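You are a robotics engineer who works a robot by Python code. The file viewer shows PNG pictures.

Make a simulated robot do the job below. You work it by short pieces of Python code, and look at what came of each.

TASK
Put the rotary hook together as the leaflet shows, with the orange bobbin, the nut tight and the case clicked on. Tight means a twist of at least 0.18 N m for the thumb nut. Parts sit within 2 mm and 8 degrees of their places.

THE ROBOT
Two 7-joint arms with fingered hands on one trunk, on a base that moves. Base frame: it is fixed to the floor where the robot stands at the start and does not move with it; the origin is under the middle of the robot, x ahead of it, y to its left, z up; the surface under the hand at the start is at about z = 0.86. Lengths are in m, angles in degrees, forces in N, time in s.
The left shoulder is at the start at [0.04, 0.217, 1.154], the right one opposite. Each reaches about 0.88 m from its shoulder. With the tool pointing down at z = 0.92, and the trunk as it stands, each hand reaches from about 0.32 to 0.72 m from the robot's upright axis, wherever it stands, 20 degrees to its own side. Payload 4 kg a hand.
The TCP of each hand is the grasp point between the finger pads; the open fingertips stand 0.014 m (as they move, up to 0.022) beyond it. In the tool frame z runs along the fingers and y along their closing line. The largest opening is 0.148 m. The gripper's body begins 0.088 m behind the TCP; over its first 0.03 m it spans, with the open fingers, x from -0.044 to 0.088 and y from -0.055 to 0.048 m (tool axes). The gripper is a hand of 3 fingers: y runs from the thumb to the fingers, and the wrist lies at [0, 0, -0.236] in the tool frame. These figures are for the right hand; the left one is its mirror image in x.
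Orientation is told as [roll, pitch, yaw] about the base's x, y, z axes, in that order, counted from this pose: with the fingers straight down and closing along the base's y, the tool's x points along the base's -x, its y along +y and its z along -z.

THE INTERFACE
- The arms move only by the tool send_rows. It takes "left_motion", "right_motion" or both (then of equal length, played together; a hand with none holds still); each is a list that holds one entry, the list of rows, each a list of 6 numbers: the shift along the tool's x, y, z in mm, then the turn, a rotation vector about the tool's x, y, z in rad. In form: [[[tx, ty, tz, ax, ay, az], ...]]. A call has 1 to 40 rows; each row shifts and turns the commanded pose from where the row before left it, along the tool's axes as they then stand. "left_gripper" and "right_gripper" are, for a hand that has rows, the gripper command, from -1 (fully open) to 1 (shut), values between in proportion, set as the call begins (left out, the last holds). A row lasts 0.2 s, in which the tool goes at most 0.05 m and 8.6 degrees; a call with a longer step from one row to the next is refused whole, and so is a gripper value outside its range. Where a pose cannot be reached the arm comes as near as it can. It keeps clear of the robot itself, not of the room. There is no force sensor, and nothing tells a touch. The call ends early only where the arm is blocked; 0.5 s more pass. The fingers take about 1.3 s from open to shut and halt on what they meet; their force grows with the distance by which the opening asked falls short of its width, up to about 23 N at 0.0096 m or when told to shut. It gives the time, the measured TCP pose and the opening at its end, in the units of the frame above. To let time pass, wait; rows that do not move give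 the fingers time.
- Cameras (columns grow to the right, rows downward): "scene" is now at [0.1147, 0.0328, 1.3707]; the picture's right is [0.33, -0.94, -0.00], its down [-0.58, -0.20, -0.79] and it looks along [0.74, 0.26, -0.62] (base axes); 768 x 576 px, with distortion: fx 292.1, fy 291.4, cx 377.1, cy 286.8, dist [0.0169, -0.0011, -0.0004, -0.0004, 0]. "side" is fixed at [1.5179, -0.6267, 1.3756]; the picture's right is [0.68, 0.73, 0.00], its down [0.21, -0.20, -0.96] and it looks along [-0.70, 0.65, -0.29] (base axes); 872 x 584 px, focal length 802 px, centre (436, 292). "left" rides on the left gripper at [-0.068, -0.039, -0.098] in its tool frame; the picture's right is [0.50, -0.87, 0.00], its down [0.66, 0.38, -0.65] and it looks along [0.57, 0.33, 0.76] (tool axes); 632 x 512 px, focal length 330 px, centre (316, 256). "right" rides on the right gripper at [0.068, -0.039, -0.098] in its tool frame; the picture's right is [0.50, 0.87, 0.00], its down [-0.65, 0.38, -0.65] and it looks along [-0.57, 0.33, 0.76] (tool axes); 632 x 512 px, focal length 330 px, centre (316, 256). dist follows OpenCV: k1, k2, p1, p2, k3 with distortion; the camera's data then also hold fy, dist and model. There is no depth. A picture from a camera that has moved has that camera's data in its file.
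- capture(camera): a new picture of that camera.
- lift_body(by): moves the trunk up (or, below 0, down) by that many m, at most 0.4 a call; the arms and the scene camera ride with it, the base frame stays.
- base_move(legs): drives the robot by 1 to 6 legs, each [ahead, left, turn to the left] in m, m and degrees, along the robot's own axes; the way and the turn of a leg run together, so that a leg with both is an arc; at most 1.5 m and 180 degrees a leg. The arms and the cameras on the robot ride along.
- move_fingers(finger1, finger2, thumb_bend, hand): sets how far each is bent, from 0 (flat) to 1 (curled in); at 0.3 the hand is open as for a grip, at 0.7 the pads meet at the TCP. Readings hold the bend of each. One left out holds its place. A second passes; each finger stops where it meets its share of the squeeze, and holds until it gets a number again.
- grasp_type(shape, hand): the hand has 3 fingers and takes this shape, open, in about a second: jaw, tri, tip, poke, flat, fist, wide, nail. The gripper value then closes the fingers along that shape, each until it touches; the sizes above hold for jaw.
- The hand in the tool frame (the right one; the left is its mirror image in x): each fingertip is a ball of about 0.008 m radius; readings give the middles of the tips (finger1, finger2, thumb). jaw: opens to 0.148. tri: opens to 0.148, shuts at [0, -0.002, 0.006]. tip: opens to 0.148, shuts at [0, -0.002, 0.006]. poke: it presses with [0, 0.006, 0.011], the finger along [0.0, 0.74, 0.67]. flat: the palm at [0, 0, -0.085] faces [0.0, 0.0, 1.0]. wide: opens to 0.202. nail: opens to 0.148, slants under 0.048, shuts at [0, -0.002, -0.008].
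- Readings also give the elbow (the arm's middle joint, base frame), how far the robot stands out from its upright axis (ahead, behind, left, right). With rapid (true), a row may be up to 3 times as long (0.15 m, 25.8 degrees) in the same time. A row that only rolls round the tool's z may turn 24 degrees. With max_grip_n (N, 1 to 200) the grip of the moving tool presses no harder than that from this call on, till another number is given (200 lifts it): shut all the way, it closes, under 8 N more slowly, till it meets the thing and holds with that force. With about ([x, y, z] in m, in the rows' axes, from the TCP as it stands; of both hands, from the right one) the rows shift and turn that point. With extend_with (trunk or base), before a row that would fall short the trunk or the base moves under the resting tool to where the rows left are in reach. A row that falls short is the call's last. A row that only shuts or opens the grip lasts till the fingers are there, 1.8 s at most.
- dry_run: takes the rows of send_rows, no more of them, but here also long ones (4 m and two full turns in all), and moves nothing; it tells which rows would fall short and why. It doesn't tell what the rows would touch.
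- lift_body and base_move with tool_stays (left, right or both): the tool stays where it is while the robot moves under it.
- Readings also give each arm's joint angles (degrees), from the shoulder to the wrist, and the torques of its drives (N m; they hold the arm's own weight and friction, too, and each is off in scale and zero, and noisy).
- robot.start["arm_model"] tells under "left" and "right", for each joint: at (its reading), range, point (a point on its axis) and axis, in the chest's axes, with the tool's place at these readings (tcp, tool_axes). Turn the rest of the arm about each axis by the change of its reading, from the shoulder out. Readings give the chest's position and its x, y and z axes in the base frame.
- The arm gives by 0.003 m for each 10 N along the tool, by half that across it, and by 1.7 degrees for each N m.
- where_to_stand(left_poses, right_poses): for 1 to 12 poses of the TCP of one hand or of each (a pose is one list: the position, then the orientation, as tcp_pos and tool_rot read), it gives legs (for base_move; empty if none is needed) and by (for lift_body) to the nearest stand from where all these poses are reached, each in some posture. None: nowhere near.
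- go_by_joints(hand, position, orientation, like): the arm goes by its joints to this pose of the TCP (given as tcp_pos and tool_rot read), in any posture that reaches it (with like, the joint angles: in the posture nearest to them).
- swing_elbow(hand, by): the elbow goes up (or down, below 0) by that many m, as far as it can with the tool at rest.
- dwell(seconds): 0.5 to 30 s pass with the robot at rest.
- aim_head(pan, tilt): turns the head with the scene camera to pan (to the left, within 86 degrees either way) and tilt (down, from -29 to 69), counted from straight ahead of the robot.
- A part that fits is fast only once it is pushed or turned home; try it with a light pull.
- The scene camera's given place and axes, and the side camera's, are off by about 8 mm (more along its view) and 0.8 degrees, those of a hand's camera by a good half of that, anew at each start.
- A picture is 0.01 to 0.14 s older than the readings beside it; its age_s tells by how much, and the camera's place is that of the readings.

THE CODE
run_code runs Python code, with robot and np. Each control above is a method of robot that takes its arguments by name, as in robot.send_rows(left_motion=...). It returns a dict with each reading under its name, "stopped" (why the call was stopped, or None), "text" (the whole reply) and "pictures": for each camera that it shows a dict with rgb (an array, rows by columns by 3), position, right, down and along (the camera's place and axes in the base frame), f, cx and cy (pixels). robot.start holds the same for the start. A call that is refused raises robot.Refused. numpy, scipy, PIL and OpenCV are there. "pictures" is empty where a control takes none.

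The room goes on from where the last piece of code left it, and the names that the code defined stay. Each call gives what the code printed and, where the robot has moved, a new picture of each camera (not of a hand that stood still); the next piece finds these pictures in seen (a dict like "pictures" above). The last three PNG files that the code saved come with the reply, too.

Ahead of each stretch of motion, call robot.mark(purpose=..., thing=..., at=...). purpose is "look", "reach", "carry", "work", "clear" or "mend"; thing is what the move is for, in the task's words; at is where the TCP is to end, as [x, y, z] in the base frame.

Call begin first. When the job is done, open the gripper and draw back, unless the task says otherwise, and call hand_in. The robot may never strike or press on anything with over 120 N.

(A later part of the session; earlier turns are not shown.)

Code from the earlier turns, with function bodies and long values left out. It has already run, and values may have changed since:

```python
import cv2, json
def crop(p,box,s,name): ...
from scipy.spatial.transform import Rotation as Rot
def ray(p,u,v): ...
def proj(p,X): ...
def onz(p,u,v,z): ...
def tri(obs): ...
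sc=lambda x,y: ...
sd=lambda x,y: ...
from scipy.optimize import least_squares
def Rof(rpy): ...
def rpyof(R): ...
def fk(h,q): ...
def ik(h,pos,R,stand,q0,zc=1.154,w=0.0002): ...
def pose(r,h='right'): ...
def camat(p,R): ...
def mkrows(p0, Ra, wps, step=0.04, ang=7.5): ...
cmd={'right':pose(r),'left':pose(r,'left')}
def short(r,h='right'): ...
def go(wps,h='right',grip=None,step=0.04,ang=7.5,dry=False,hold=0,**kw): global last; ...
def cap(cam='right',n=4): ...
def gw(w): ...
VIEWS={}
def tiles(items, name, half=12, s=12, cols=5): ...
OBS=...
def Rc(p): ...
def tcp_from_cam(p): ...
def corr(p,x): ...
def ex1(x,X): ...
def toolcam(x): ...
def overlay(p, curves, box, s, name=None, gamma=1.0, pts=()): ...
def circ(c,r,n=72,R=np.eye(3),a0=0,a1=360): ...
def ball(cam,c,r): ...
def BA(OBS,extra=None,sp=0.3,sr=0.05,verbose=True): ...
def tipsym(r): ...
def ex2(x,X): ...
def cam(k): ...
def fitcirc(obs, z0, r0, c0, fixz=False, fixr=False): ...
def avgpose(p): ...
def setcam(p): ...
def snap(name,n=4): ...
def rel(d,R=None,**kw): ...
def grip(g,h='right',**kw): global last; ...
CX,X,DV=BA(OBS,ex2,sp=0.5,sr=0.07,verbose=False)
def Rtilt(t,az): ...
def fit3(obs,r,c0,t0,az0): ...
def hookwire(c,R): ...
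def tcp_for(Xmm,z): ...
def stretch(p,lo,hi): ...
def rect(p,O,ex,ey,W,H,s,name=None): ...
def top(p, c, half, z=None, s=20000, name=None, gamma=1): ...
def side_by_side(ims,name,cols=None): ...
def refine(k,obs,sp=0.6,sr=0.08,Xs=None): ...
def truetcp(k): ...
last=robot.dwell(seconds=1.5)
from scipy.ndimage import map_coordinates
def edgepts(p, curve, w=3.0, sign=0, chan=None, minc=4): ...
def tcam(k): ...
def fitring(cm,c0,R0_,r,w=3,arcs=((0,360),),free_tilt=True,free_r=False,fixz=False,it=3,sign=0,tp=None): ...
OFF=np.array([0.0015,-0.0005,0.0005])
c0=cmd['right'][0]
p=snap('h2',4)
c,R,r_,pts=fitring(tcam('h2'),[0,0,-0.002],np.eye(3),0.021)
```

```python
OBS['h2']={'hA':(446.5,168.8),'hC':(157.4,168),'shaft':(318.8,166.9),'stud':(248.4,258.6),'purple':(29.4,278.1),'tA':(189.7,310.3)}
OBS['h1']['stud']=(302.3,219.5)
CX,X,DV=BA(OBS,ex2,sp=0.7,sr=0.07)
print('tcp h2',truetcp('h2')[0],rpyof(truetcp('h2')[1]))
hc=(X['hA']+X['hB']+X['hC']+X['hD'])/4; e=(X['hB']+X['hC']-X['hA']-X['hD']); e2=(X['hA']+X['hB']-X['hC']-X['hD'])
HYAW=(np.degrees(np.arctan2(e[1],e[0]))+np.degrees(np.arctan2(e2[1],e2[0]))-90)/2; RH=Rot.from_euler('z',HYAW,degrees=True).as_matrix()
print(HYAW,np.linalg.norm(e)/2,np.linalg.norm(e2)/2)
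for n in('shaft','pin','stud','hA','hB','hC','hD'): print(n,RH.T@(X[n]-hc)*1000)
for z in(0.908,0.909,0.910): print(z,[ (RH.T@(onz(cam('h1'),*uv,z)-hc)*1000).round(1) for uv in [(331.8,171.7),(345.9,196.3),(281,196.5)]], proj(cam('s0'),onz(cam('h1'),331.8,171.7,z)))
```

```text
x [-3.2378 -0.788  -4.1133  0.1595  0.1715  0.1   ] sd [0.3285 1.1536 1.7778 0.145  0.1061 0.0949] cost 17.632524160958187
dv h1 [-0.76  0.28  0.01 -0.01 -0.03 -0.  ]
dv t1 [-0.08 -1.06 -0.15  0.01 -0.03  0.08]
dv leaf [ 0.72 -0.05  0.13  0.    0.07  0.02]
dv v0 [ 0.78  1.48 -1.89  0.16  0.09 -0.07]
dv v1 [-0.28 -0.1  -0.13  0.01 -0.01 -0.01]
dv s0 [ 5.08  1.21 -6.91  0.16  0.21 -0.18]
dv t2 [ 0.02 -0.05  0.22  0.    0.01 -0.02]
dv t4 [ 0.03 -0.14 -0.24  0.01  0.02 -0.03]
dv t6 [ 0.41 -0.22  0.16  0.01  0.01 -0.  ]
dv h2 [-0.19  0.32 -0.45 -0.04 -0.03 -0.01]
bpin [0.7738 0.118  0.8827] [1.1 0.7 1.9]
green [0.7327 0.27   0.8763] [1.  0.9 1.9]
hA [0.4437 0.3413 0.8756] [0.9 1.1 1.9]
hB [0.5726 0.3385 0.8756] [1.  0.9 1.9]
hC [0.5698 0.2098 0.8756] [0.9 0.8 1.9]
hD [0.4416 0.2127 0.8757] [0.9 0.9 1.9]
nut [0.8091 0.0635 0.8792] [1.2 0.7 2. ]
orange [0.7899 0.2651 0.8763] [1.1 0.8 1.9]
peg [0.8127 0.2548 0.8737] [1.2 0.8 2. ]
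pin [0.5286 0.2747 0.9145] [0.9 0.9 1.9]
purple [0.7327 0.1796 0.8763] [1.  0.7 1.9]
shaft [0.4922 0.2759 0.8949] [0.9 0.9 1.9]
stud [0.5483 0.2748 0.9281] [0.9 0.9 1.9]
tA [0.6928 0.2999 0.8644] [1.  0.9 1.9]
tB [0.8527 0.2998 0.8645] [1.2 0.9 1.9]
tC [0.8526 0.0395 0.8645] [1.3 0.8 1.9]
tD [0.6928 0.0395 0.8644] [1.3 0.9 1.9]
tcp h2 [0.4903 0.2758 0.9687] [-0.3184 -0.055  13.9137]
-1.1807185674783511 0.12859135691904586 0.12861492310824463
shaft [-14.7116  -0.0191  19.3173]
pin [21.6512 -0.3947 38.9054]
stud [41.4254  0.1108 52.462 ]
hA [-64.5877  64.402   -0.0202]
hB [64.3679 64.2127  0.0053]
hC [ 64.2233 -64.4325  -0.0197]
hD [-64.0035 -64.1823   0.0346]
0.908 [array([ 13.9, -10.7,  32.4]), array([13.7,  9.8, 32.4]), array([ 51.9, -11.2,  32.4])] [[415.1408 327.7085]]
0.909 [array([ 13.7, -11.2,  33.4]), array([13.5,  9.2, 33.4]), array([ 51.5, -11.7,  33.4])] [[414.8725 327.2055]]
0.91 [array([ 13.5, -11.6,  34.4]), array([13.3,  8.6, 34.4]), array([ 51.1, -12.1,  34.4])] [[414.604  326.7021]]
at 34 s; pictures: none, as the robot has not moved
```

```python
def H(x,y,z): return hc+RH@np.array([x,y,z])/1000
def toH(p): return RH.T@(np.array(p)-hc)*1000
def seg(a,b,n=40): return np.linspace(a,b,n)
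A_=64.3
def boxw(x0,x1,y0,y1,z): return np.array([H(x0,y0,z),H(x1,y0,z),H(x1,y1,z),H(x0,y1,z),H(x0,y0,z)])
def holderwire():
    return [(boxw(-A_,A_,-A_,A_,0),'yellow'),(boxw(14,52,-10.3,10.3,31.5),'yellow'),(boxw(-18.2,-11.2,-3.5,3.5,18.5),'cyan'),(circ(H(-14.7,0,8.7),0.009),'cyan'),(circ(H(21.5,0,38.9),0.0015),'cyan'),(circ(H(41.4,0,52.5),0.002),'cyan')]
def track(k,extra=None,sp=0.9,sr=0.08,show=None):
    d=np.zeros(6); v=VIEWS[k]; g=v['rgb'].astype(float)
    E=[((-A_,-A_),(-A_,A_)),((-A_,A_),(A_,A_)),((A_,A_),(A_,-A_)),((A_,-A_),(-A_,-A_))]
    for it,w in enumerate((7,2.5)):
        c=corr(v,CX+d); ch=toH(c['position']); obs=[]
        for a,b in E:
            n=(np.array(a)+b)/2/A_; z=-0.0 if ch[:2]@n<A_+6 else None
            if z is None: continue
            cv_=proj(c,seg(H(*a,0),H(*b,0),90))[2:-2]; cv_=cv_[(cv_[:,0]>9)&(cv_[:,0]<623)&(cv_[:,1]>9)&(cv_[:,1]<503)]
            if len(cv_)<4: continue
            pts=edgepts(v,cv_,w,minc=40)
            if len(pts)==0: continue
            T=cv_[-1]-cv_[0]; N=np.array([T[1],-T[0]])/np.linalg.norm(T)
            if N@(cv_[0]-proj(c,hc)[0])<0: N=-N
            def col(q): return g[np.clip(q[:,1].astype(int),0,511),np.clip(q[:,0].astype(int),0,631)]
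            ci,co=col(pts-3.5*N),col(pts+3.5*N)
            ok=(ci[:,0]>ci[:,1]*1.15+3)&(np.abs(co[:,0]-co[:,1])<0.07*co[:,1])&(co[:,1]>ci[:,1]+35)
            if ok.sum()>2: obs.append((H(*a,0),H(*b,0),pts[ok]))
        def f(d):
            c=corr(v,CX+d); out=[d[:3]/sp,d[3:]/sr]
            for a,b,pts in obs:
                m=(a+b)/2; q=proj(c,np.array([m+(a-m)*0.2,m+(b-m)*0.2])); T=q[1]-q[0]; N=np.array([T[1],-T[0]])/np.linalg.norm(T)
                out.append((pts-q[0])@N/(0.3*np.sqrt(max(1,len(pts)/3))))
            for Xp,uv in (extra or []): out.append((proj(c,Xp)[0]-uv)/0.5)
            return np.concatenate(out)
        s=least_squares(f,d,loss='soft_l1'); d=s.x
    DV[k]=d; t,R=truetcp(k); sd_=np.sqrt(np.diag(np.linalg.inv(s.jac.T@s.jac)))
    print(k,'dv',d.round(2),'n',[len(o[2]) for o in obs],'cost %.1f'%s.cost,'tcpH',toH(t).round(2),'rpy',rpyof(R).round(2))
    if show: overlay(cam(k),holderwire(),(66,0,566,340),2.6,show,0.7,np.concatenate([o[2] for o in obs]) if obs else ())
    return t,R
for k in('h1','h2'):
    print(toH(truetcp(k)[0])); old=DV[k].copy(); track(k); DV[k]=old
t,R=truetcp('h2'); OFF=cmd['right'][0]-t; print(OFF)
go([(H(-14.7,0,46)+OFF,Rof([0.3,0,14]),0.016)])
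p=snap('h3',4); t,R=track('h3',show='a.png')
c,Rr,r_,pts=fitring(tcam('h3'),[0,0,-0.002],np.eye(3),0.021)
print('hub',toH(t+R@(c+Rr[:,2]*0.0228)))
crop(cap('side'),(370,285,460,365),12,'b.png')
```

```text
[ 14.1142 -27.1238 125.9254]
h1 dv [-0.37 -0.12  0.96 -0.   -0.01 -0.  ] n [71, 52, 81] cost 1.6 tcpH [ 13.9  -26.64 124.95] rpy [ 0.18  0.13 30.01]
[-16.6297  -0.1173  93.0674]
h2 dv [-0.09  0.22  0.51 -0.01 -0.03  0.01] n [6, 27, 77] cost 3.0 tcpH [-16.34   0.29  92.22] rpy [-0.33 -0.02 13.9 ]
[ 0.0032 -0.0011 -0.0002]
t 35.9 stopped None tcp [0.4927, 0.2754, 0.9202] [0.1, 0.2, 13.8] w 0.04 bend [0.61, 0.6, 0.59]
  cmd [0.4954 0.2748 0.9214] [ 0.3  0.  14. ] q [83.1, 58.7, -79.7, 129.6, -129.6, 117.5, 157.4] tau [10.86, 0.3, 4.0, -0.5, 0.18, -0.11, 0.16]
  tips [[0.0222, 0.0132, 0.0047], [-0.0234, 0.0131, 0.0054], [-0.0004, -0.0267, 0.0047]] chest [0.0523, 0.1546, 1.1507]
h3 est [0.4933 0.2754 0.9201] [ 0.11  0.14 13.87]
h3 dv [ 0.03  0.16  0.15 -0.   -0.01  0.01] n [41, 38, 22, 77] cost 3.5 tcpH [-13.41  -0.29  44.46] rpy [ 0.11  0.14 13.86]
ring c [ 0.14  0.67 -2.11] tilt [1.23 0.39] r 21.0 n 90 mad 0.038000000000000006
hub [-13.8052  -0.1719  23.7808]
at 36 s; pictures: scene, right, side, a.png, b.png
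```

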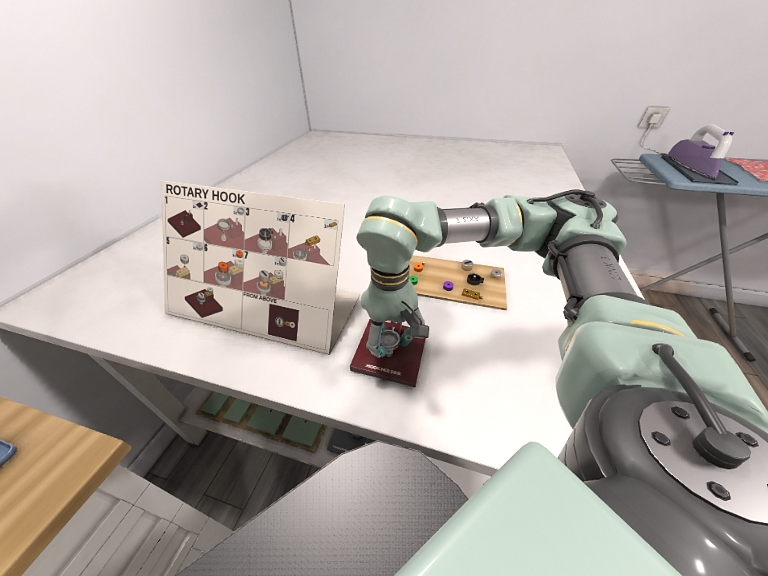

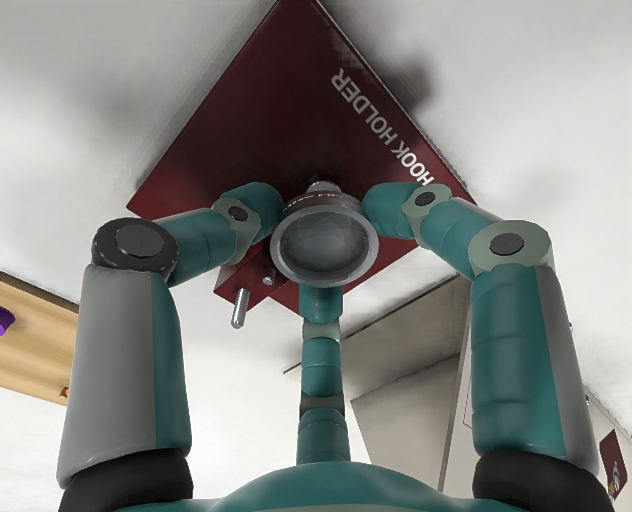

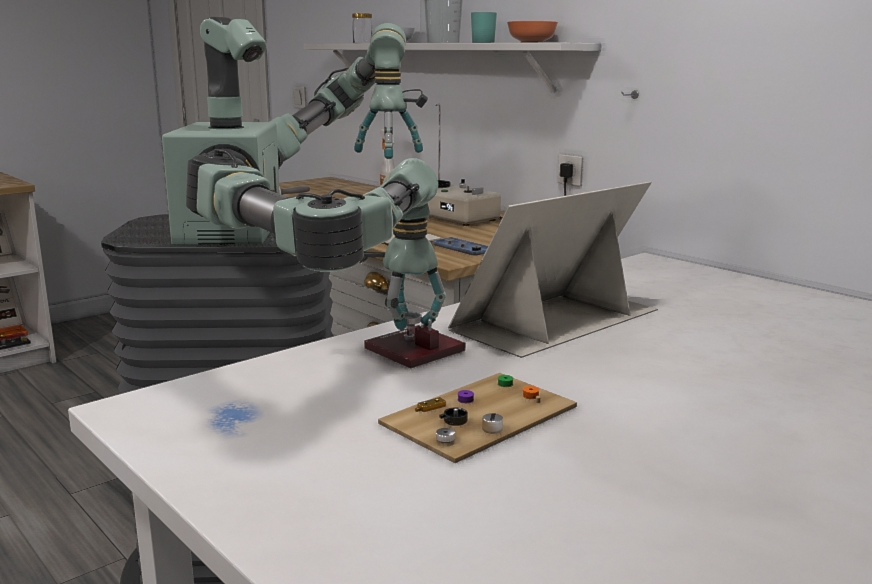

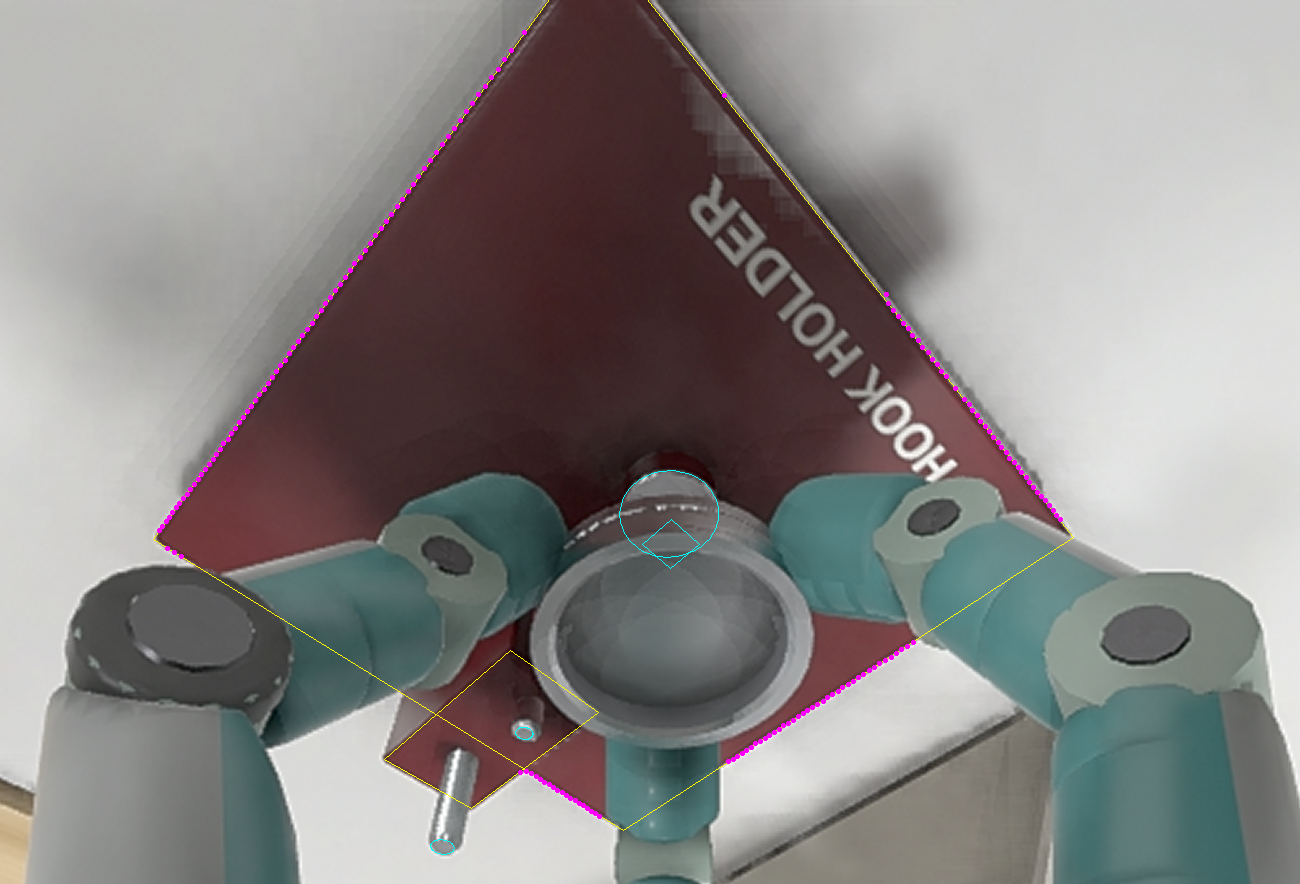

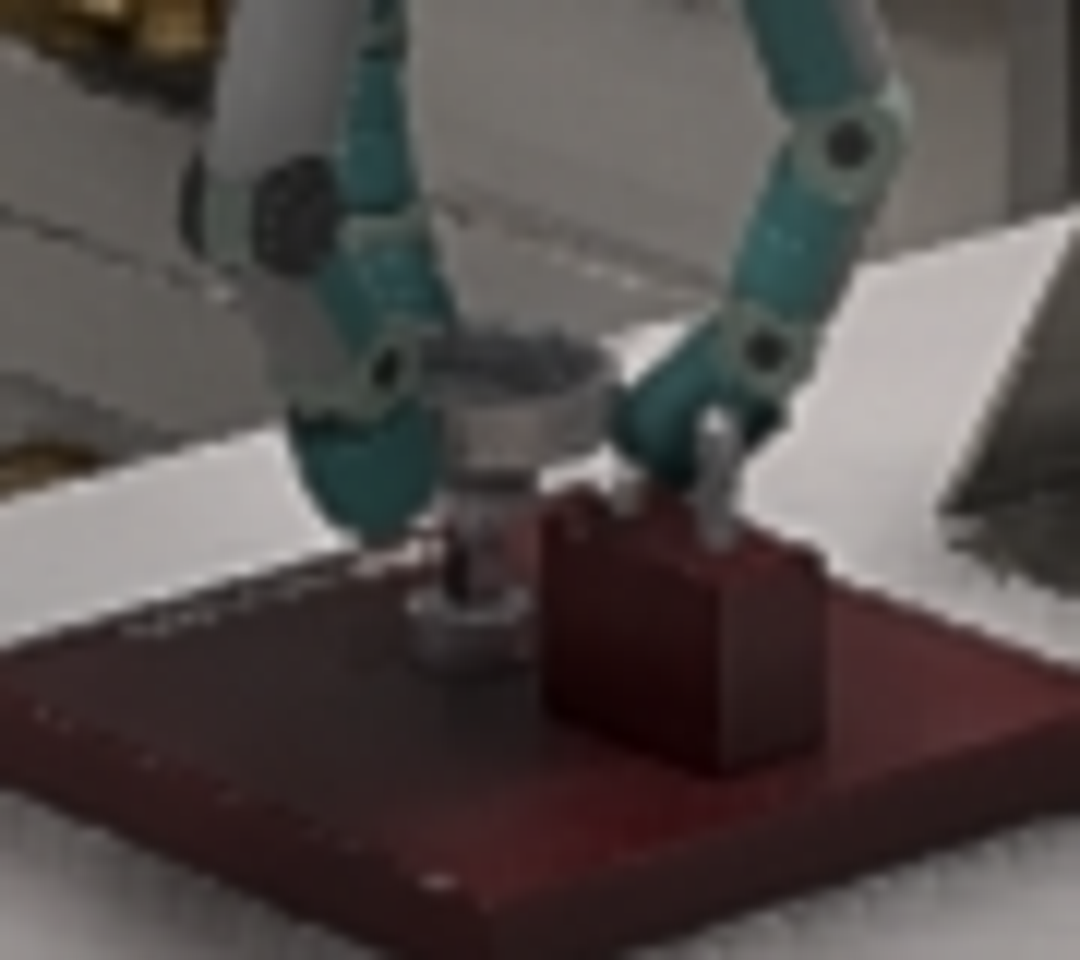

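```python
def hookstate(k,show=None):
    p=snap(k,3); t,R=track(k,show=show)
    c,Rr,r_,pts=fitring(tcam(k),HK[0],np.eye(3),0.021,w=4); HK[0]=c
    hub=toH(t+R@(c+Rr[:,2]*0.0228)); print('   hub',hub.round(2),'cmdH',toH(cmd['right'][0]).round(2)); return hub
HK=[np.array([0,0,-0.002])]
def relH(d,yaw=None,**kw):
    R=None if yaw is None else Rot.from_euler('z',yaw,degrees=True).as_matrix()@cmd['right'][1]
    return rel(RH@np.array(d)/1000,R,**kw)
relH([-0.9,0.17,-6.0],step=0.003)
hub=hookstate('h4')
crop(cap('side'),(370,285,460,365),10,'b.png')
```

```text
t 36.9 stopped None tcp [0.4927, 0.2746, 0.9152] [0.1, 0.2, 13.8] w 0.0398 bend [0.6, 0.6, 0.59]
  cmd [0.4945 0.275  0.9154] [ 0.3  0.  14. ] q [82.3, 58.6, -79.8, 129.8, -130.1, 116.9, 157.9] tau [10.65, 0.64, 3.18, -0.11, 0.13, -0.15, 0.13]
  tips [[0.0238, 0.0131, 0.0045], [-0.0234, 0.0131, 0.0054], [-0.0004, -0.0267, 0.0047]] chest [0.0523, 0.1547, 1.1507]
h4 est [0.4926 0.2748 0.9148] [ 0.1   0.12 13.86]
h4 dv [ 0.69  0.05  0.36 -0.01  0.02 -0.02] n [28, 40, 24, 78] cost 6.8 tcpH [-14.62  -0.33  38.91] rpy [ 0.11  0.12 13.89]
ring c [ 0.44  0.81 -2.14] tilt [ 1.19 -0.4 ] r 21.0 n 91 mad 0.044000000000000004
   hub [-15.03  -0.05  18.25] cmdH [-12.37  -0.88  39.81]
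at 37 s; pictures: scene, right, side, b.png
```

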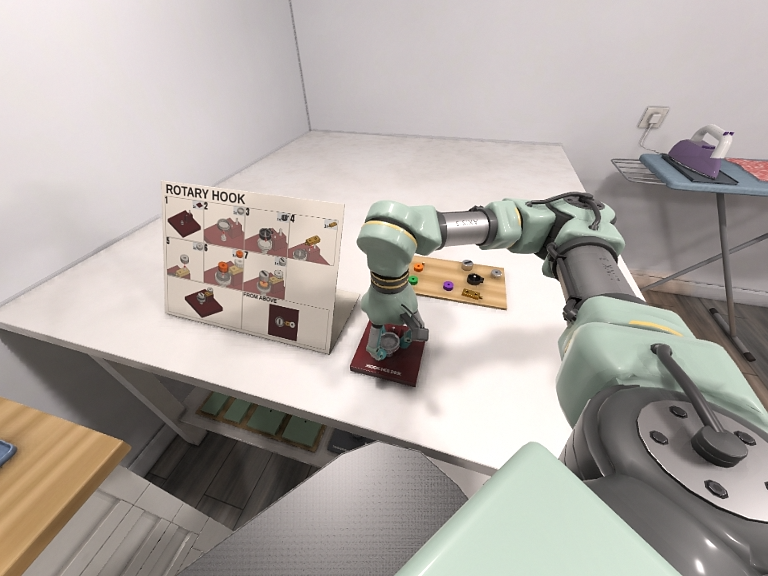

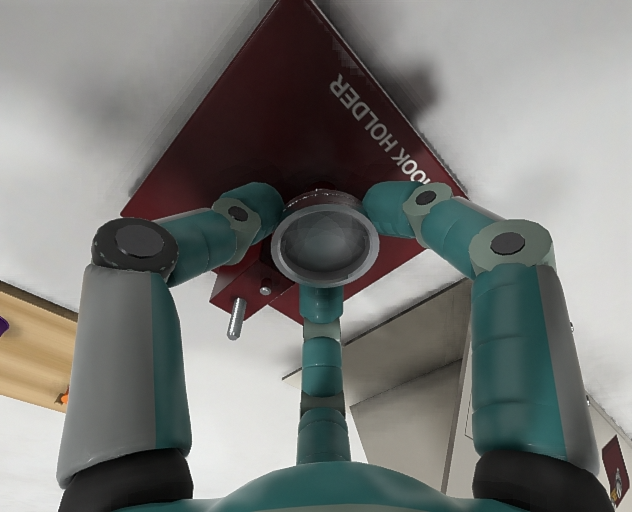

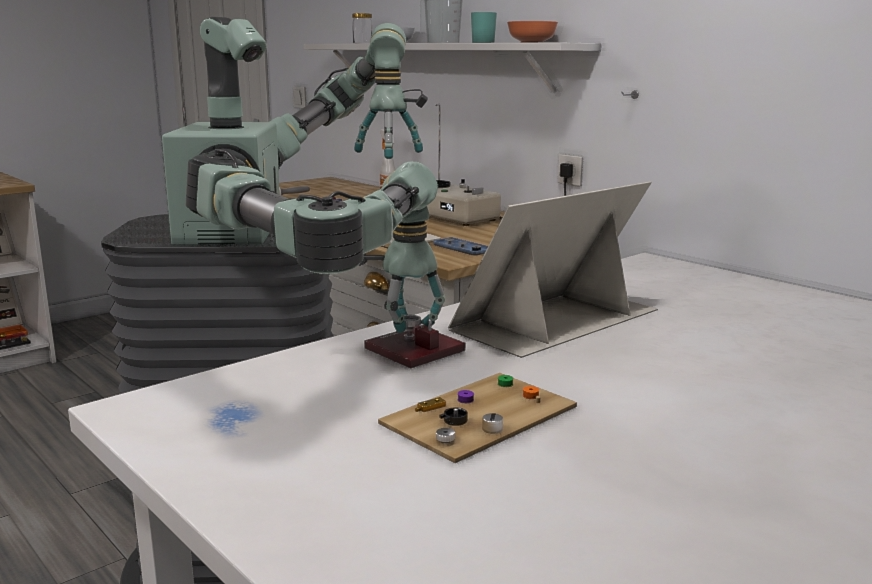

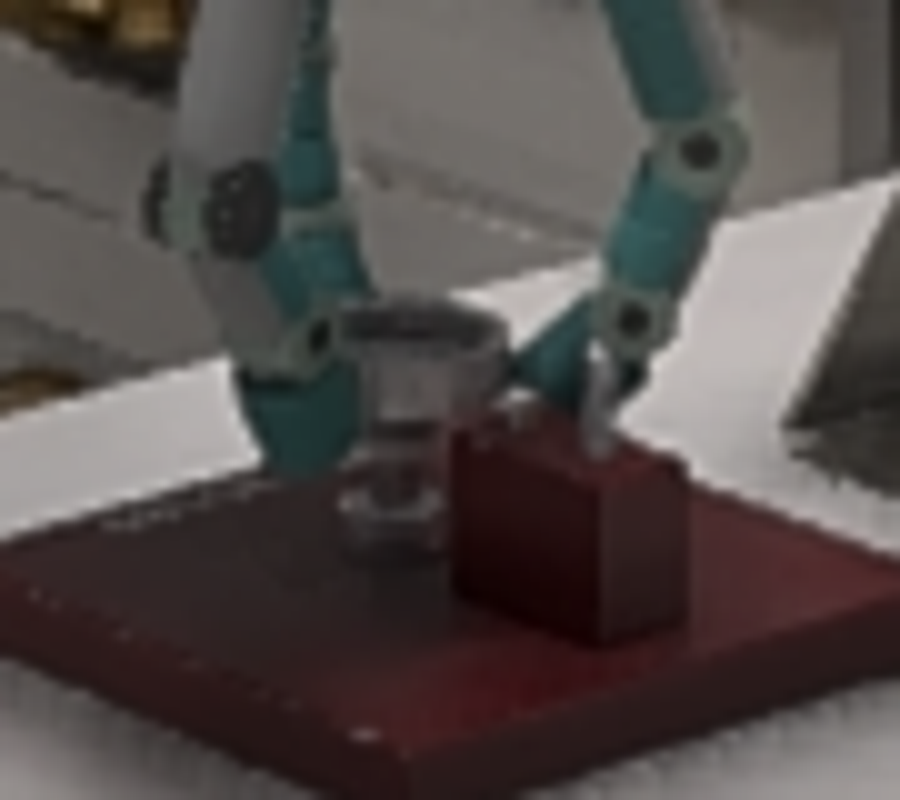

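```python
relH([0.2,0,-2.2],step=0.003)
hub=hookstate('h5')
```

```text
t 37.6 stopped None tcp [0.493, 0.2739, 0.9127] [0.1, 0.2, 13.8] w 0.0399 bend [0.61, 0.61, 0.59]
  cmd [0.4947 0.275  0.9132] [ 0.3  0.  14. ] q [82.1, 58.7, -79.8, 129.8, -130.3, 116.7, 158.0] tau [9.94, 0.12, 2.97, 0.21, 0.25, -0.08, 0.13]
  tips [[0.0238, 0.0131, 0.0045], [-0.0234, 0.0131, 0.0054], [-0.0004, -0.0267, 0.0047]] chest [0.052, 0.1546, 1.1508]
h5 est [0.4926 0.2747 0.9133] [ 0.15  0.15 13.84]
h5 dv [ 0.58  0.19  0.1  -0.01  0.01 -0.01] n [30, 41, 24, 78] cost 2.7 tcpH [-14.56  -0.57  37.7 ] rpy [ 0.15  0.14 13.86]
ring c [ 0.61  0.84 -3.33] tilt [ 0.95 -0.82] r 21.0 n 91 mad 0.049
   hub [-15.02  -0.17  18.24] cmdH [-12.17  -0.88  37.61]
at 38 s; pictures: scene, side
```

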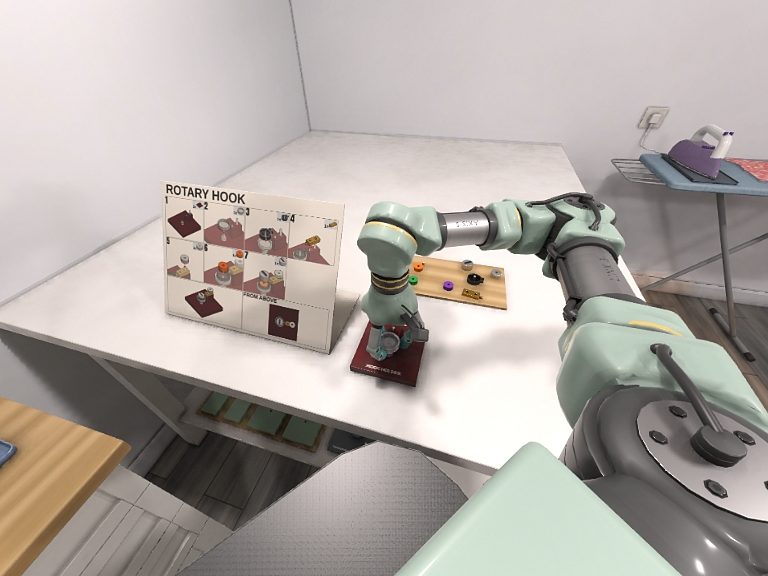

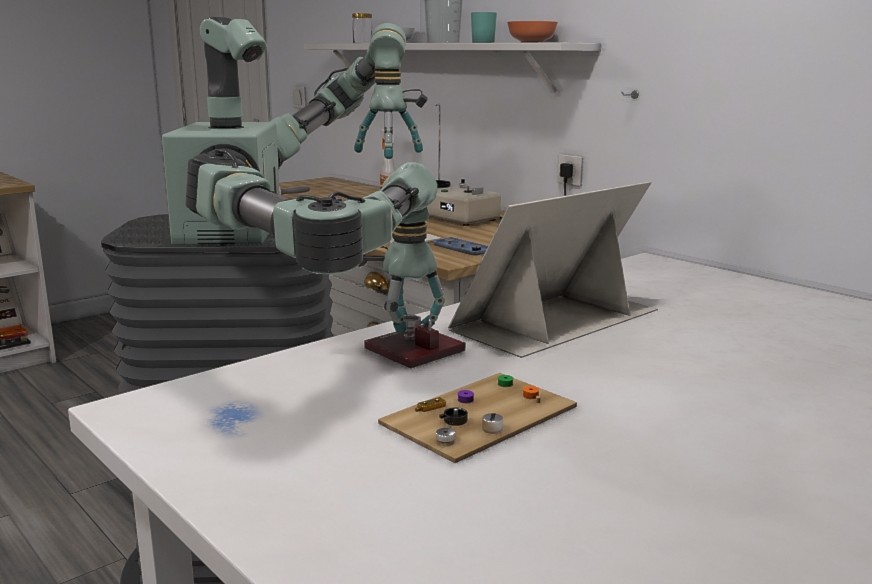

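```python
robot.mark(purpose="work",thing="hook cup",at=H(-14.7,0,29).round(4).tolist())
for i in range(6):
    corr_=np.clip((np.array([-14.7,0])-hub[:2])*0.5,-0.4,0.4)
    relH([corr_[0],corr_[1],0],yaw=6,ang=3)
    hub=hookstate('h6_%d'%i)
    if hub[2]<17.5 or np.linalg.norm(hub[:2]-[-14.7,0])>1.5 or HK[0][2]<-0.005: break
```

```text
t 38.5 stopped None tcp [0.4935, 0.2742, 0.9126] [0.0, 0.2, 19.8] w 0.0412 bend [0.61, 0.61, 0.59]
  cmd [0.4949 0.275  0.9132] [ 0.3 -0.  20. ] q [84.5, 58.8, -82.7, 129.5, -128.6, 114.8, 153.1] tau [11.29, 0.35, 3.26, -0.34, 0.11, -0.12, 0.09]
  tips [[0.0215, 0.0134, 0.0049], [-0.0224, 0.0113, 0.0049], [-0.0012, -0.0262, 0.0041]] chest [0.0535, 0.154, 1.1496]
h6_0 est [0.4932 0.2745 0.9131] [-0.    0.13 19.78]
h6_0 dv [ 0.98  0.34  0.39 -0.02 -0.02  0.06] n [24, 46, 27, 75] cost 2.6 tcpH [-14.12  -0.36  37.4 ] rpy [ 0.03  0.12 19.73]
ring c [ 0.64  0.85 -3.52] tilt [ 0.85 -0.13] r 21.0 n 91 mad 0.046000000000000006
   hub [-14.9   -0.1   18.12] cmdH [-12.01  -0.79  37.61]
t 39.2 stopped None tcp [0.4932, 0.2741, 0.9124] [0.0, 0.3, 25.8] w 0.0412 bend [0.61, 0.61, 0.59]
  cmd [0.495  0.2751 0.9132] [ 0.3 -0.  26. ] q [85.1, 58.9, -83.4, 129.6, -128.1, 114.2, 147.4] tau [11.07, 0.39, 3.1, 0.14, 0.33, 0.01, 0.08]
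  tips [[0.0215, 0.0134, 0.0049], [-0.0227, 0.0134, 0.0047], [-0.0012, -0.0262, 0.0041]] chest [0.0536, 0.1542, 1.1496]
h6_1 est [0.4927 0.2747 0.9129] [ 0.01  0.25 25.82]
h6_1 dv [ 0.37  0.3   0.15 -0.03 -0.03  0.11] n [29, 53, 35] cost 2.5 tcpH [-14.21  -0.72  37.4 ] rpy [ 0.07  0.25 25.72]
ring c [ 0.74  0.87 -3.68] tilt [ 0.57 -0.45] r 21.0 n 90 mad 0.049
   hub [-15.09  -0.42  18.28] cmdH [-11.91  -0.74  37.61]
t 40.0 stopped None tcp [0.4932, 0.2754, 0.9129] [0.1, 0.4, 31.7] w 0.04 bend [0.61, 0.61, 0.59]
  cmd [0.4952 0.2753 0.9132] [ 0.3 -0.  32. ] q [85.7, 58.8, -84.3, 129.4, -127.6, 113.7, 141.6] tau [10.84, -0.94, 3.35, -0.21, 0.28, 0.03, 0.15]
  tips [[0.0215, 0.0134, 0.0049], [-0.0227, 0.0134, 0.0047], [0.0008, -0.0255, 0.0053]] chest [0.0537, 0.154, 1.1496]
h6_2 est [0.4933 0.2754 0.9135] [ 0.06  0.39 31.72]
h6_2 dv [ 0.47 -0.39  0.33 -0.   -0.01  0.02] n [31, 59, 46] cost 5.0 tcpH [-14.09  -0.32  37.41] rpy [ 0.07  0.39 31.7 ]
ring c [ 1.    0.34 -3.54] tilt [-0.07 -0.52] r 21.0 n 90 mad 0.04000000000000001
   hub [-15.08  -0.5   18.15] cmdH [-11.72  -0.53  37.61]
t 41.0 stopped None tcp [0.4924, 0.2762, 0.9129] [0.0, 0.5, 37.9] w 0.0403 bend [0.61, 0.61, 0.59]
  cmd [0.4954 0.2755 0.9132] [ 0.3 -0.  38. ] q [86.4, 58.8, -85.1, 129.2, -127.2, 113.1, 135.7] tau [11.12, 0.06, 3.76, -0.4, 0.01, -0.09, 0.18]
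  tips [[0.0209, 0.0136, 0.0036], [-0.0215, 0.0129, 0.0035], [0.0008, -0.0255, 0.0053]] chest [0.0537, 0.154, 1.1496]
h6_3 est [0.4934 0.276  0.9133] [ 0.02  0.44 37.82]
h6_3 dv [-0.3  -0.6  -0.03 -0.   -0.03  0.04] n [38, 61, 49] cost 1.8 tcpH [-13.32  -0.42  37.31] rpy [ 0.01  0.43 37.77]
ring c [ 0.81  0.63 -3.44] tilt [-1.17 -0.36] r 21.0 n 89 mad 0.054000000000000006
   hub [-14.64  -0.08  17.96] cmdH [-11.53  -0.28  37.61]
t 42.1 stopped None tcp [0.4928, 0.2752, 0.9129] [0.3, 0.2, 44.0] w 0.0403 bend [0.61, 0.61, 0.59]
  cmd [0.4954 0.2756 0.9132] [ 0.3 -0.  44. ] q [86.8, 59.0, -85.8, 129.6, -126.9, 112.2, 130.1] tau [10.65, -0.39, 4.0, 0.15, 0.2, -0.17, 0.13]
  tips [[0.0215, 0.0132, 0.0047], [-0.0215, 0.0129, 0.0035], [0.0008, -0.0255, 0.0053]] chest [0.0537, 0.154, 1.1496]
h6_4 est [0.4931 0.2748 0.9129] [ 0.31  0.16 43.98]
h6_4 dv [-0.09  0.01  0.44 -0.02 -0.01  0.  ] n [44, 63, 53] cost 1.5 tcpH [-13.63  -0.76  36.98] rpy [ 0.31  0.14 43.97]
ring c [ 0.81  0.67 -3.38] tilt [-0.71 -0.67] r 21.0 n 89 mad 0.05500000000000001
   hub [-14.78  -0.44  17.57] cmdH [-11.56  -0.24  37.61]
t 43.0 stopped None tcp [0.4921, 0.2748, 0.9138] [0.3, 0.4, 49.9] w 0.0403 bend [0.61, 0.61, 0.59]
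  cmd [0.4954 0.2758 0.9132] [ 0.3  0.  50. ] q [87.5, 58.9, -86.5, 129.3, -126.4, 111.8, 124.4] tau [11.43, -0.2, 3.5, -0.11, -0.03, -0.33, 0.12]
  tips [[0.0215, 0.0132, 0.0047], [-0.0215, 0.0129, 0.0035], [0.0008, -0.0255, 0.0053]] chest [0.0538, 0.1539, 1.1496]
h6_5 est [0.493  0.2751 0.9137] [ 0.27  0.37 49.91]
h6_5 dv [-0.22 -0.    1.1  -0.03 -0.02  0.02] n [55, 64, 57] cost 2.1 tcpH [-13.55  -0.08  37.26] rpy [ 0.28  0.35 49.88]
ring c [ 0.79  0.65 -3.31] tilt [-0.63 -0.58] r 21.0 n 88 mad 0.043000000000000003
   hub [-14.76   0.02  17.78] cmdH [-11.52  -0.02  37.61]
at 43 s; pictures: scene, right, side
```

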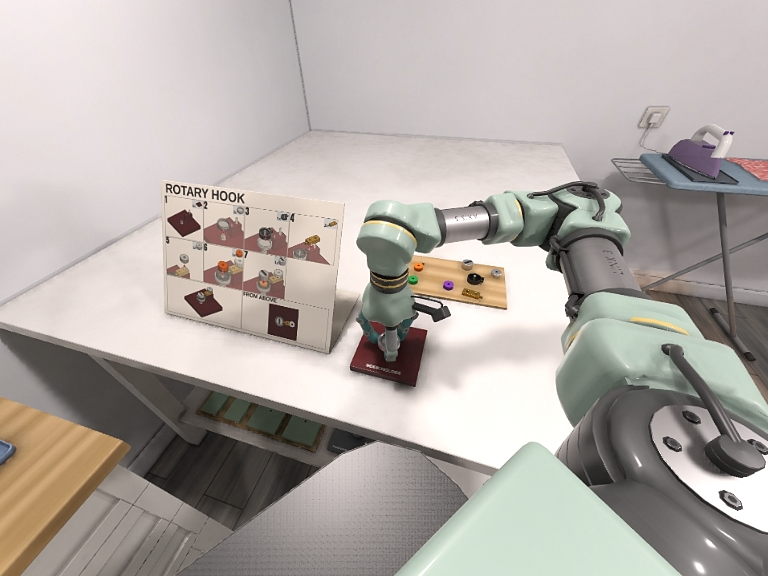

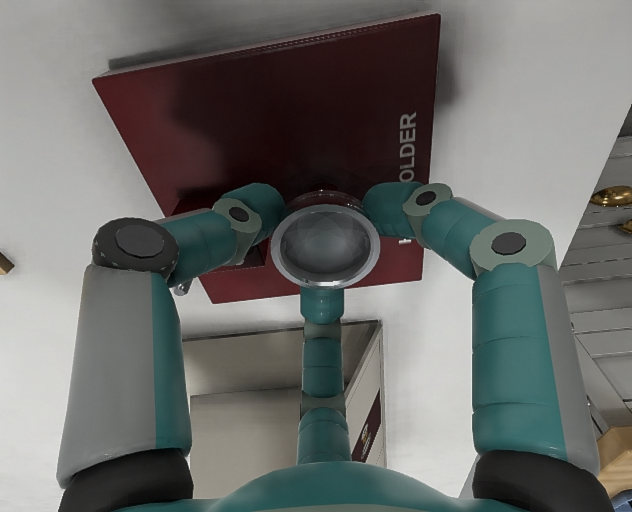

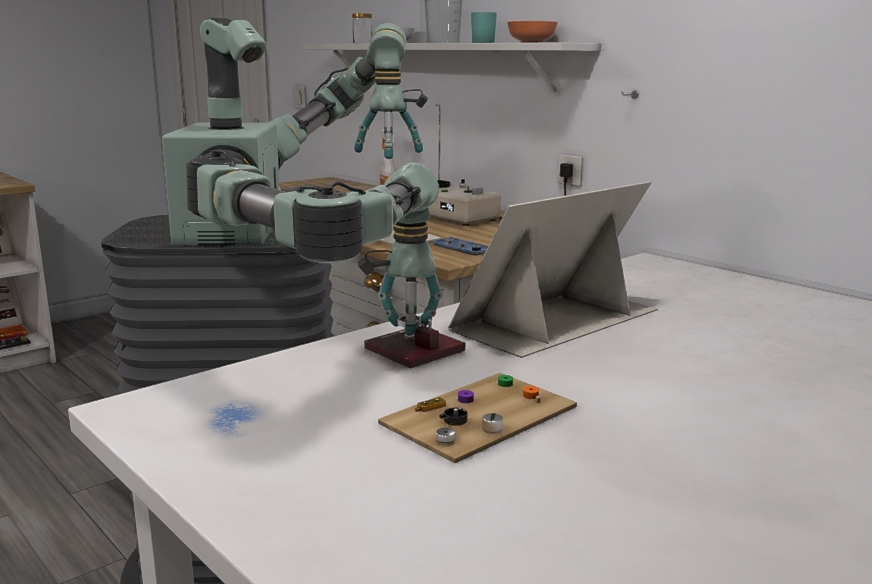

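```python
def discs(k):
    g=VIEWS[k]['rgb'].astype(float).sum(2); out=[]
    for u,v in[(238,214),(426,198)]:
        w=g[v-13:v+14,u-14:u+15]; th=(np.percentile(w,15)+np.percentile(w,80))/2
        n,lab=cv2.connectedComponents((w<th).astype(np.uint8)); m=lab==lab[13,14]; yy,xx=np.nonzero(m); out+=[xx.mean()+u-14,yy.mean()+v-13]
    return np.round(out,1)
for k in['t10','h2','h3','h4','h5']+['h6_%d'%i for i in range(6)]: print(k,discs(k))
side_by_side([overlay(VIEWS[k],[],(216,160,436,340),3.6,gamma=0.6) for k in('h3','h5','h6_2','h6_5')],'a.png',2)
```

```text
t10 [235.8 212.2 425.7 196.8]
h2 [236.7 212.9 423.7 197.2]
h3 [237.8 213.1 424.6 198.5]
h4 [237.9 213.2 425.1 197.4]
h5 [238.1 213.3 425.4 197.5]
h6_0 [237.7 214.1 425.1 198.9]
h6_1 [237.7 214.2 425.1 198.9]
h6_2 [238.2 213.7 424.4 197.3]
h6_3 [238.7 213.9 425.5 197.8]
h6_4 [238.7 213.9 425.5 197.8]
h6_5 [238.8 213.9 425.5 197.8]
at 43 s; pictures: a.png
```

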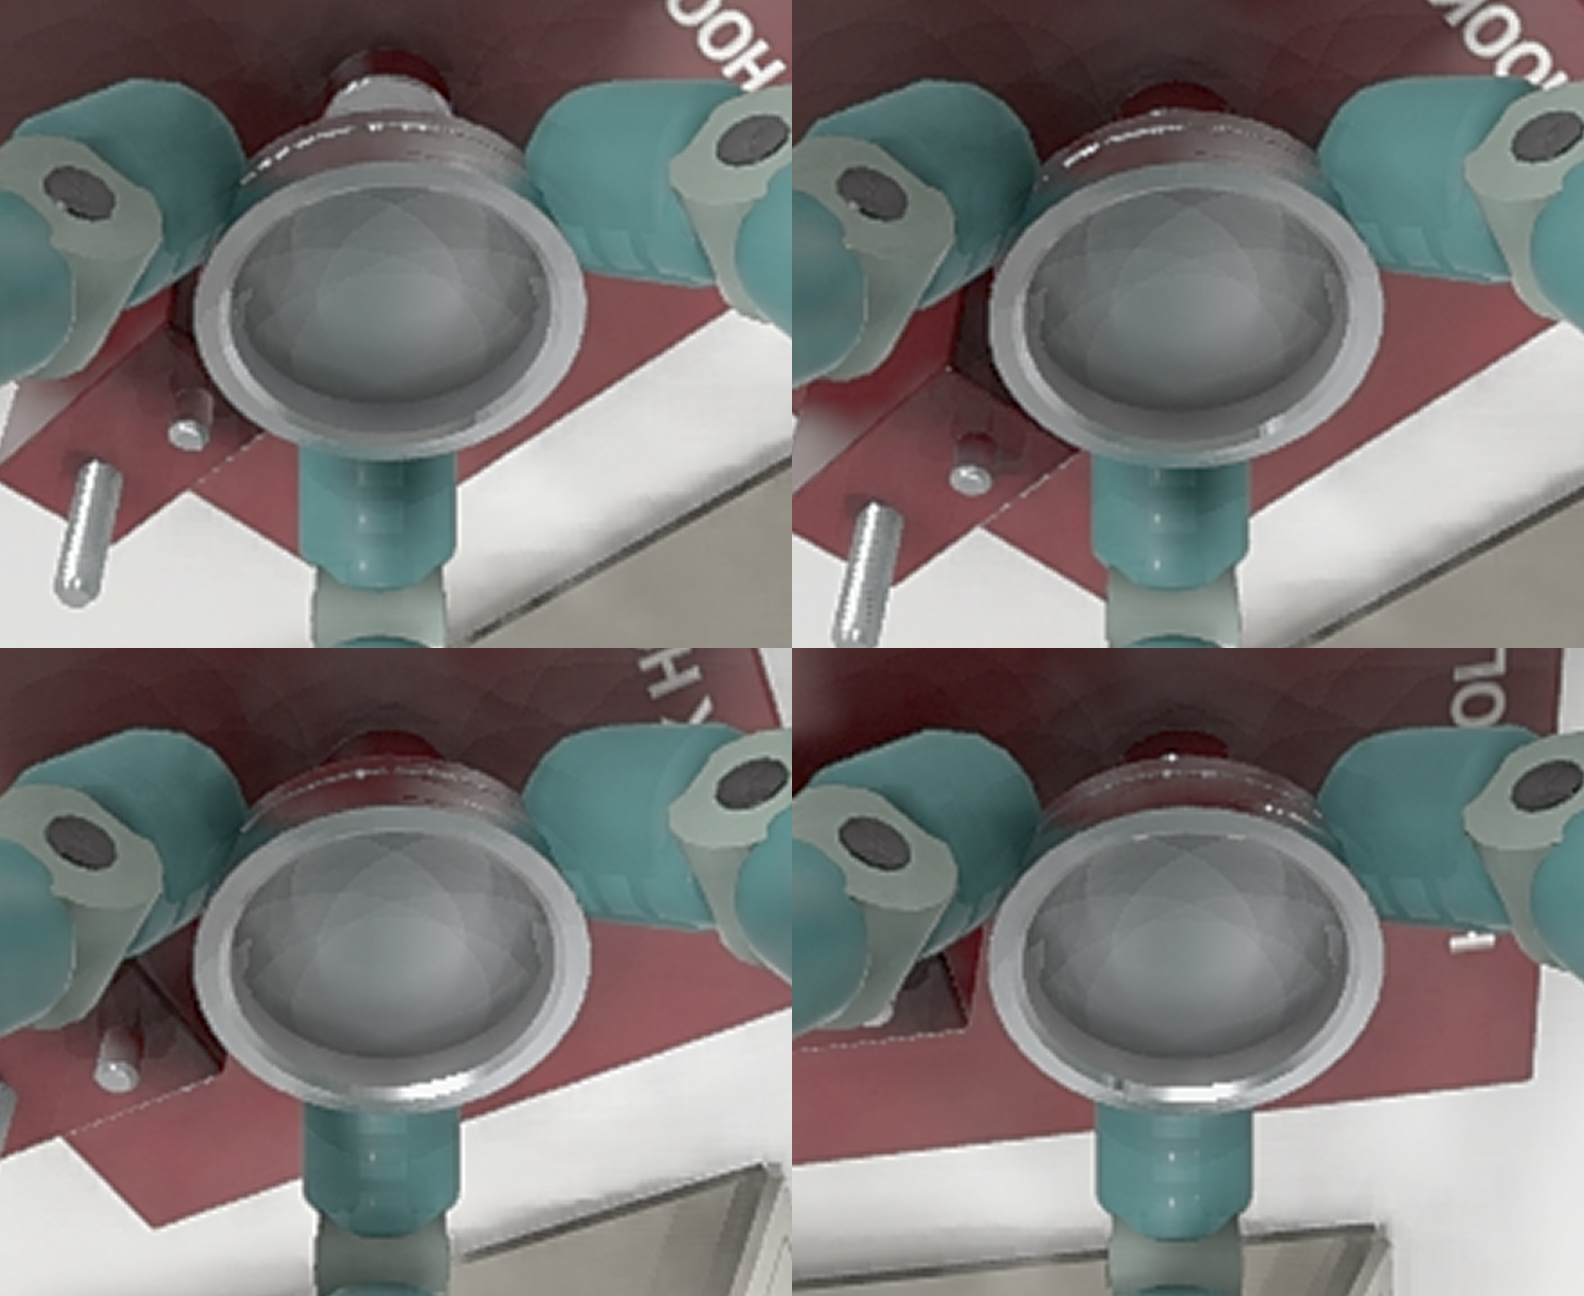

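```python
relH([0,0,-1.6],step=0.003)
hub=hookstate('h7'); print(discs('h7'))
```

```text
t 43.5 stopped None tcp [0.4926, 0.2765, 0.9121] [0.3, 0.4, 49.9] w 0.0403 bend [0.61, 0.61, 0.59]
  cmd [0.4954 0.2758 0.9116] [ 0.3  0.  50. ] q [87.4, 58.9, -86.6, 129.3, -126.5, 111.7, 124.3] tau [11.06, -1.1, 3.43, -0.63, -0.21, -0.43, 0.1]
  tips [[0.0215, 0.0132, 0.0047], [-0.0215, 0.0129, 0.0035], [0.0008, -0.0255, 0.0053]] chest [0.0536, 0.1539, 1.1497]
h7 est [0.4931 0.2759 0.9112] [ 0.27  0.4  49.9 ]
h7 dv [-0.39  0.35 -0.66 -0.03 -0.04  0.02] n [56, 66, 57] cost 2.0 tcpH [-13.32  -0.11  36.35] rpy [ 0.27  0.37 49.87]
ring c [ 0.92  0.62 -3.67] tilt [-1.1  -0.33] r 21.0 n 88 mad 0.049
   hub [-14.78  -0.1   17.23] cmdH [-11.52  -0.02  36.01]
[238.7 214.  425.7 197.7]
at 44 s; pictures: scene, side
```

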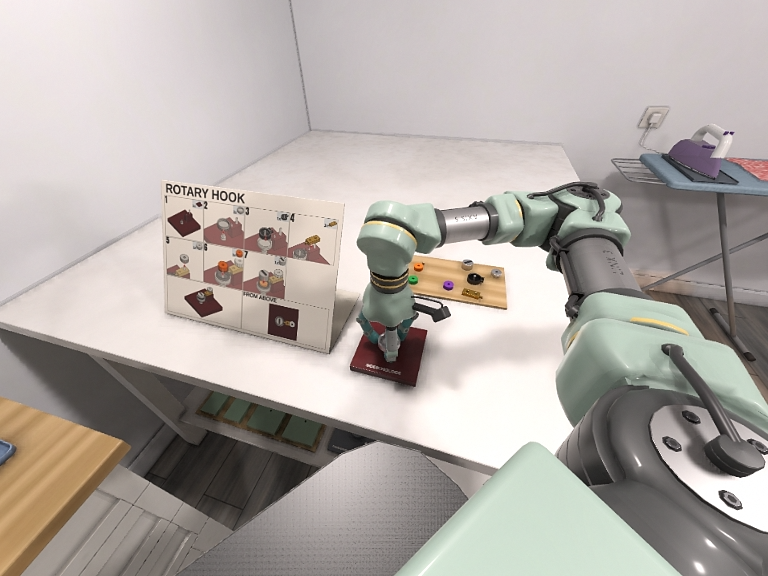

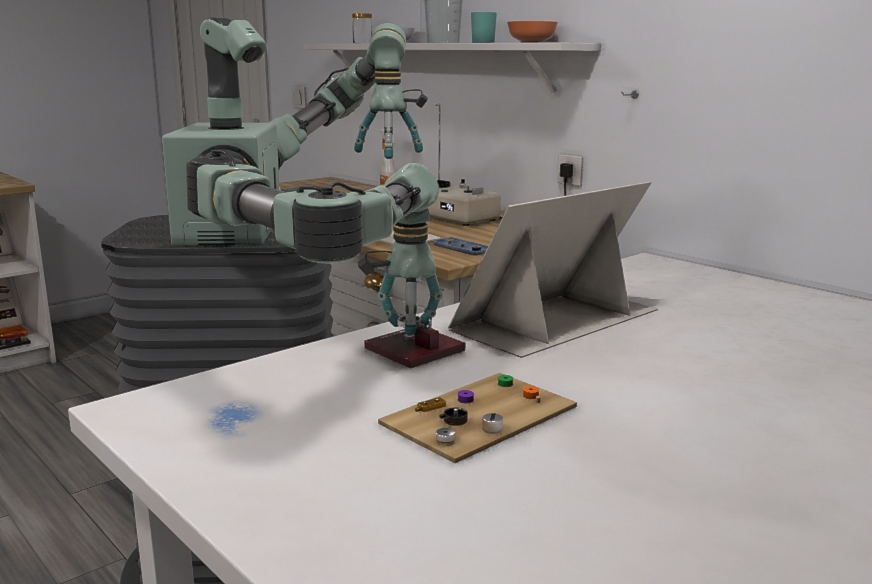

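```python
robot.mark(purpose="carry",thing="hook cup",at=H(-14.7,0,29).round(4).tolist())
c0=cmd['right'][0].copy()
go([(c0+[0,0,0.008],Rof([0.15,0,49]),0.004),(c0+[0,0,0.022],Rof([0.1,0,52]),0.014),(c0+[0,0,0.028],Rof([0.1,0,70])),(c0+[0,0,0.028],Rof([0.1,0,128])),(c0+[0,0,0.022],Rof([0.1,0,143])),(c0+[0,0,0.008],Rof([0.1,0,146]),0.008)],ang=8.4)
hub=hookstate('h8',show='a.png'); print(discs('h8'))
```

```text
t 47.4 stopped None tcp [0.4921, 0.275, 0.9187] [0.2, -0.3, 146.1] w 0.0407 bend [0.61, 0.61, 0.59]
  cmd [0.4954 0.2758 0.9196] [  0.1  -0.  146. ] q [98.9, 58.7, -99.1, 129.4, -119.8, 103.6, 32.0] tau [10.75, -2.2, 3.79, -0.08, 0.04, -0.23, 0.21]
  tips [[0.0215, 0.0132, 0.0047], [-0.0213, 0.0126, 0.0051], [0.0008, -0.0255, 0.0053]] chest [0.0524, 0.1551, 1.1455]
h8 est [0.4929 0.2758 0.919 ] [  0.21  -0.28 146.12]
h8 dv [-0.87 -1.93 -1.09  0.03 -0.01 -0.01] n [45, 57, 53] cost 3.3 tcpH [-11.73   0.75  42.91] rpy [  0.18  -0.25 146.12]
ring c [ 0.69  1.04 -3.26] tilt [0.48 0.4 ] r 21.0 n 87 mad 0.052000000000000005
   hub [-11.58  -0.43  23.37] cmdH [-11.52  -0.02  44.01]
[238.7 214.2 425.9 198.6]
at 47 s; pictures: scene, right, side, a.png
```

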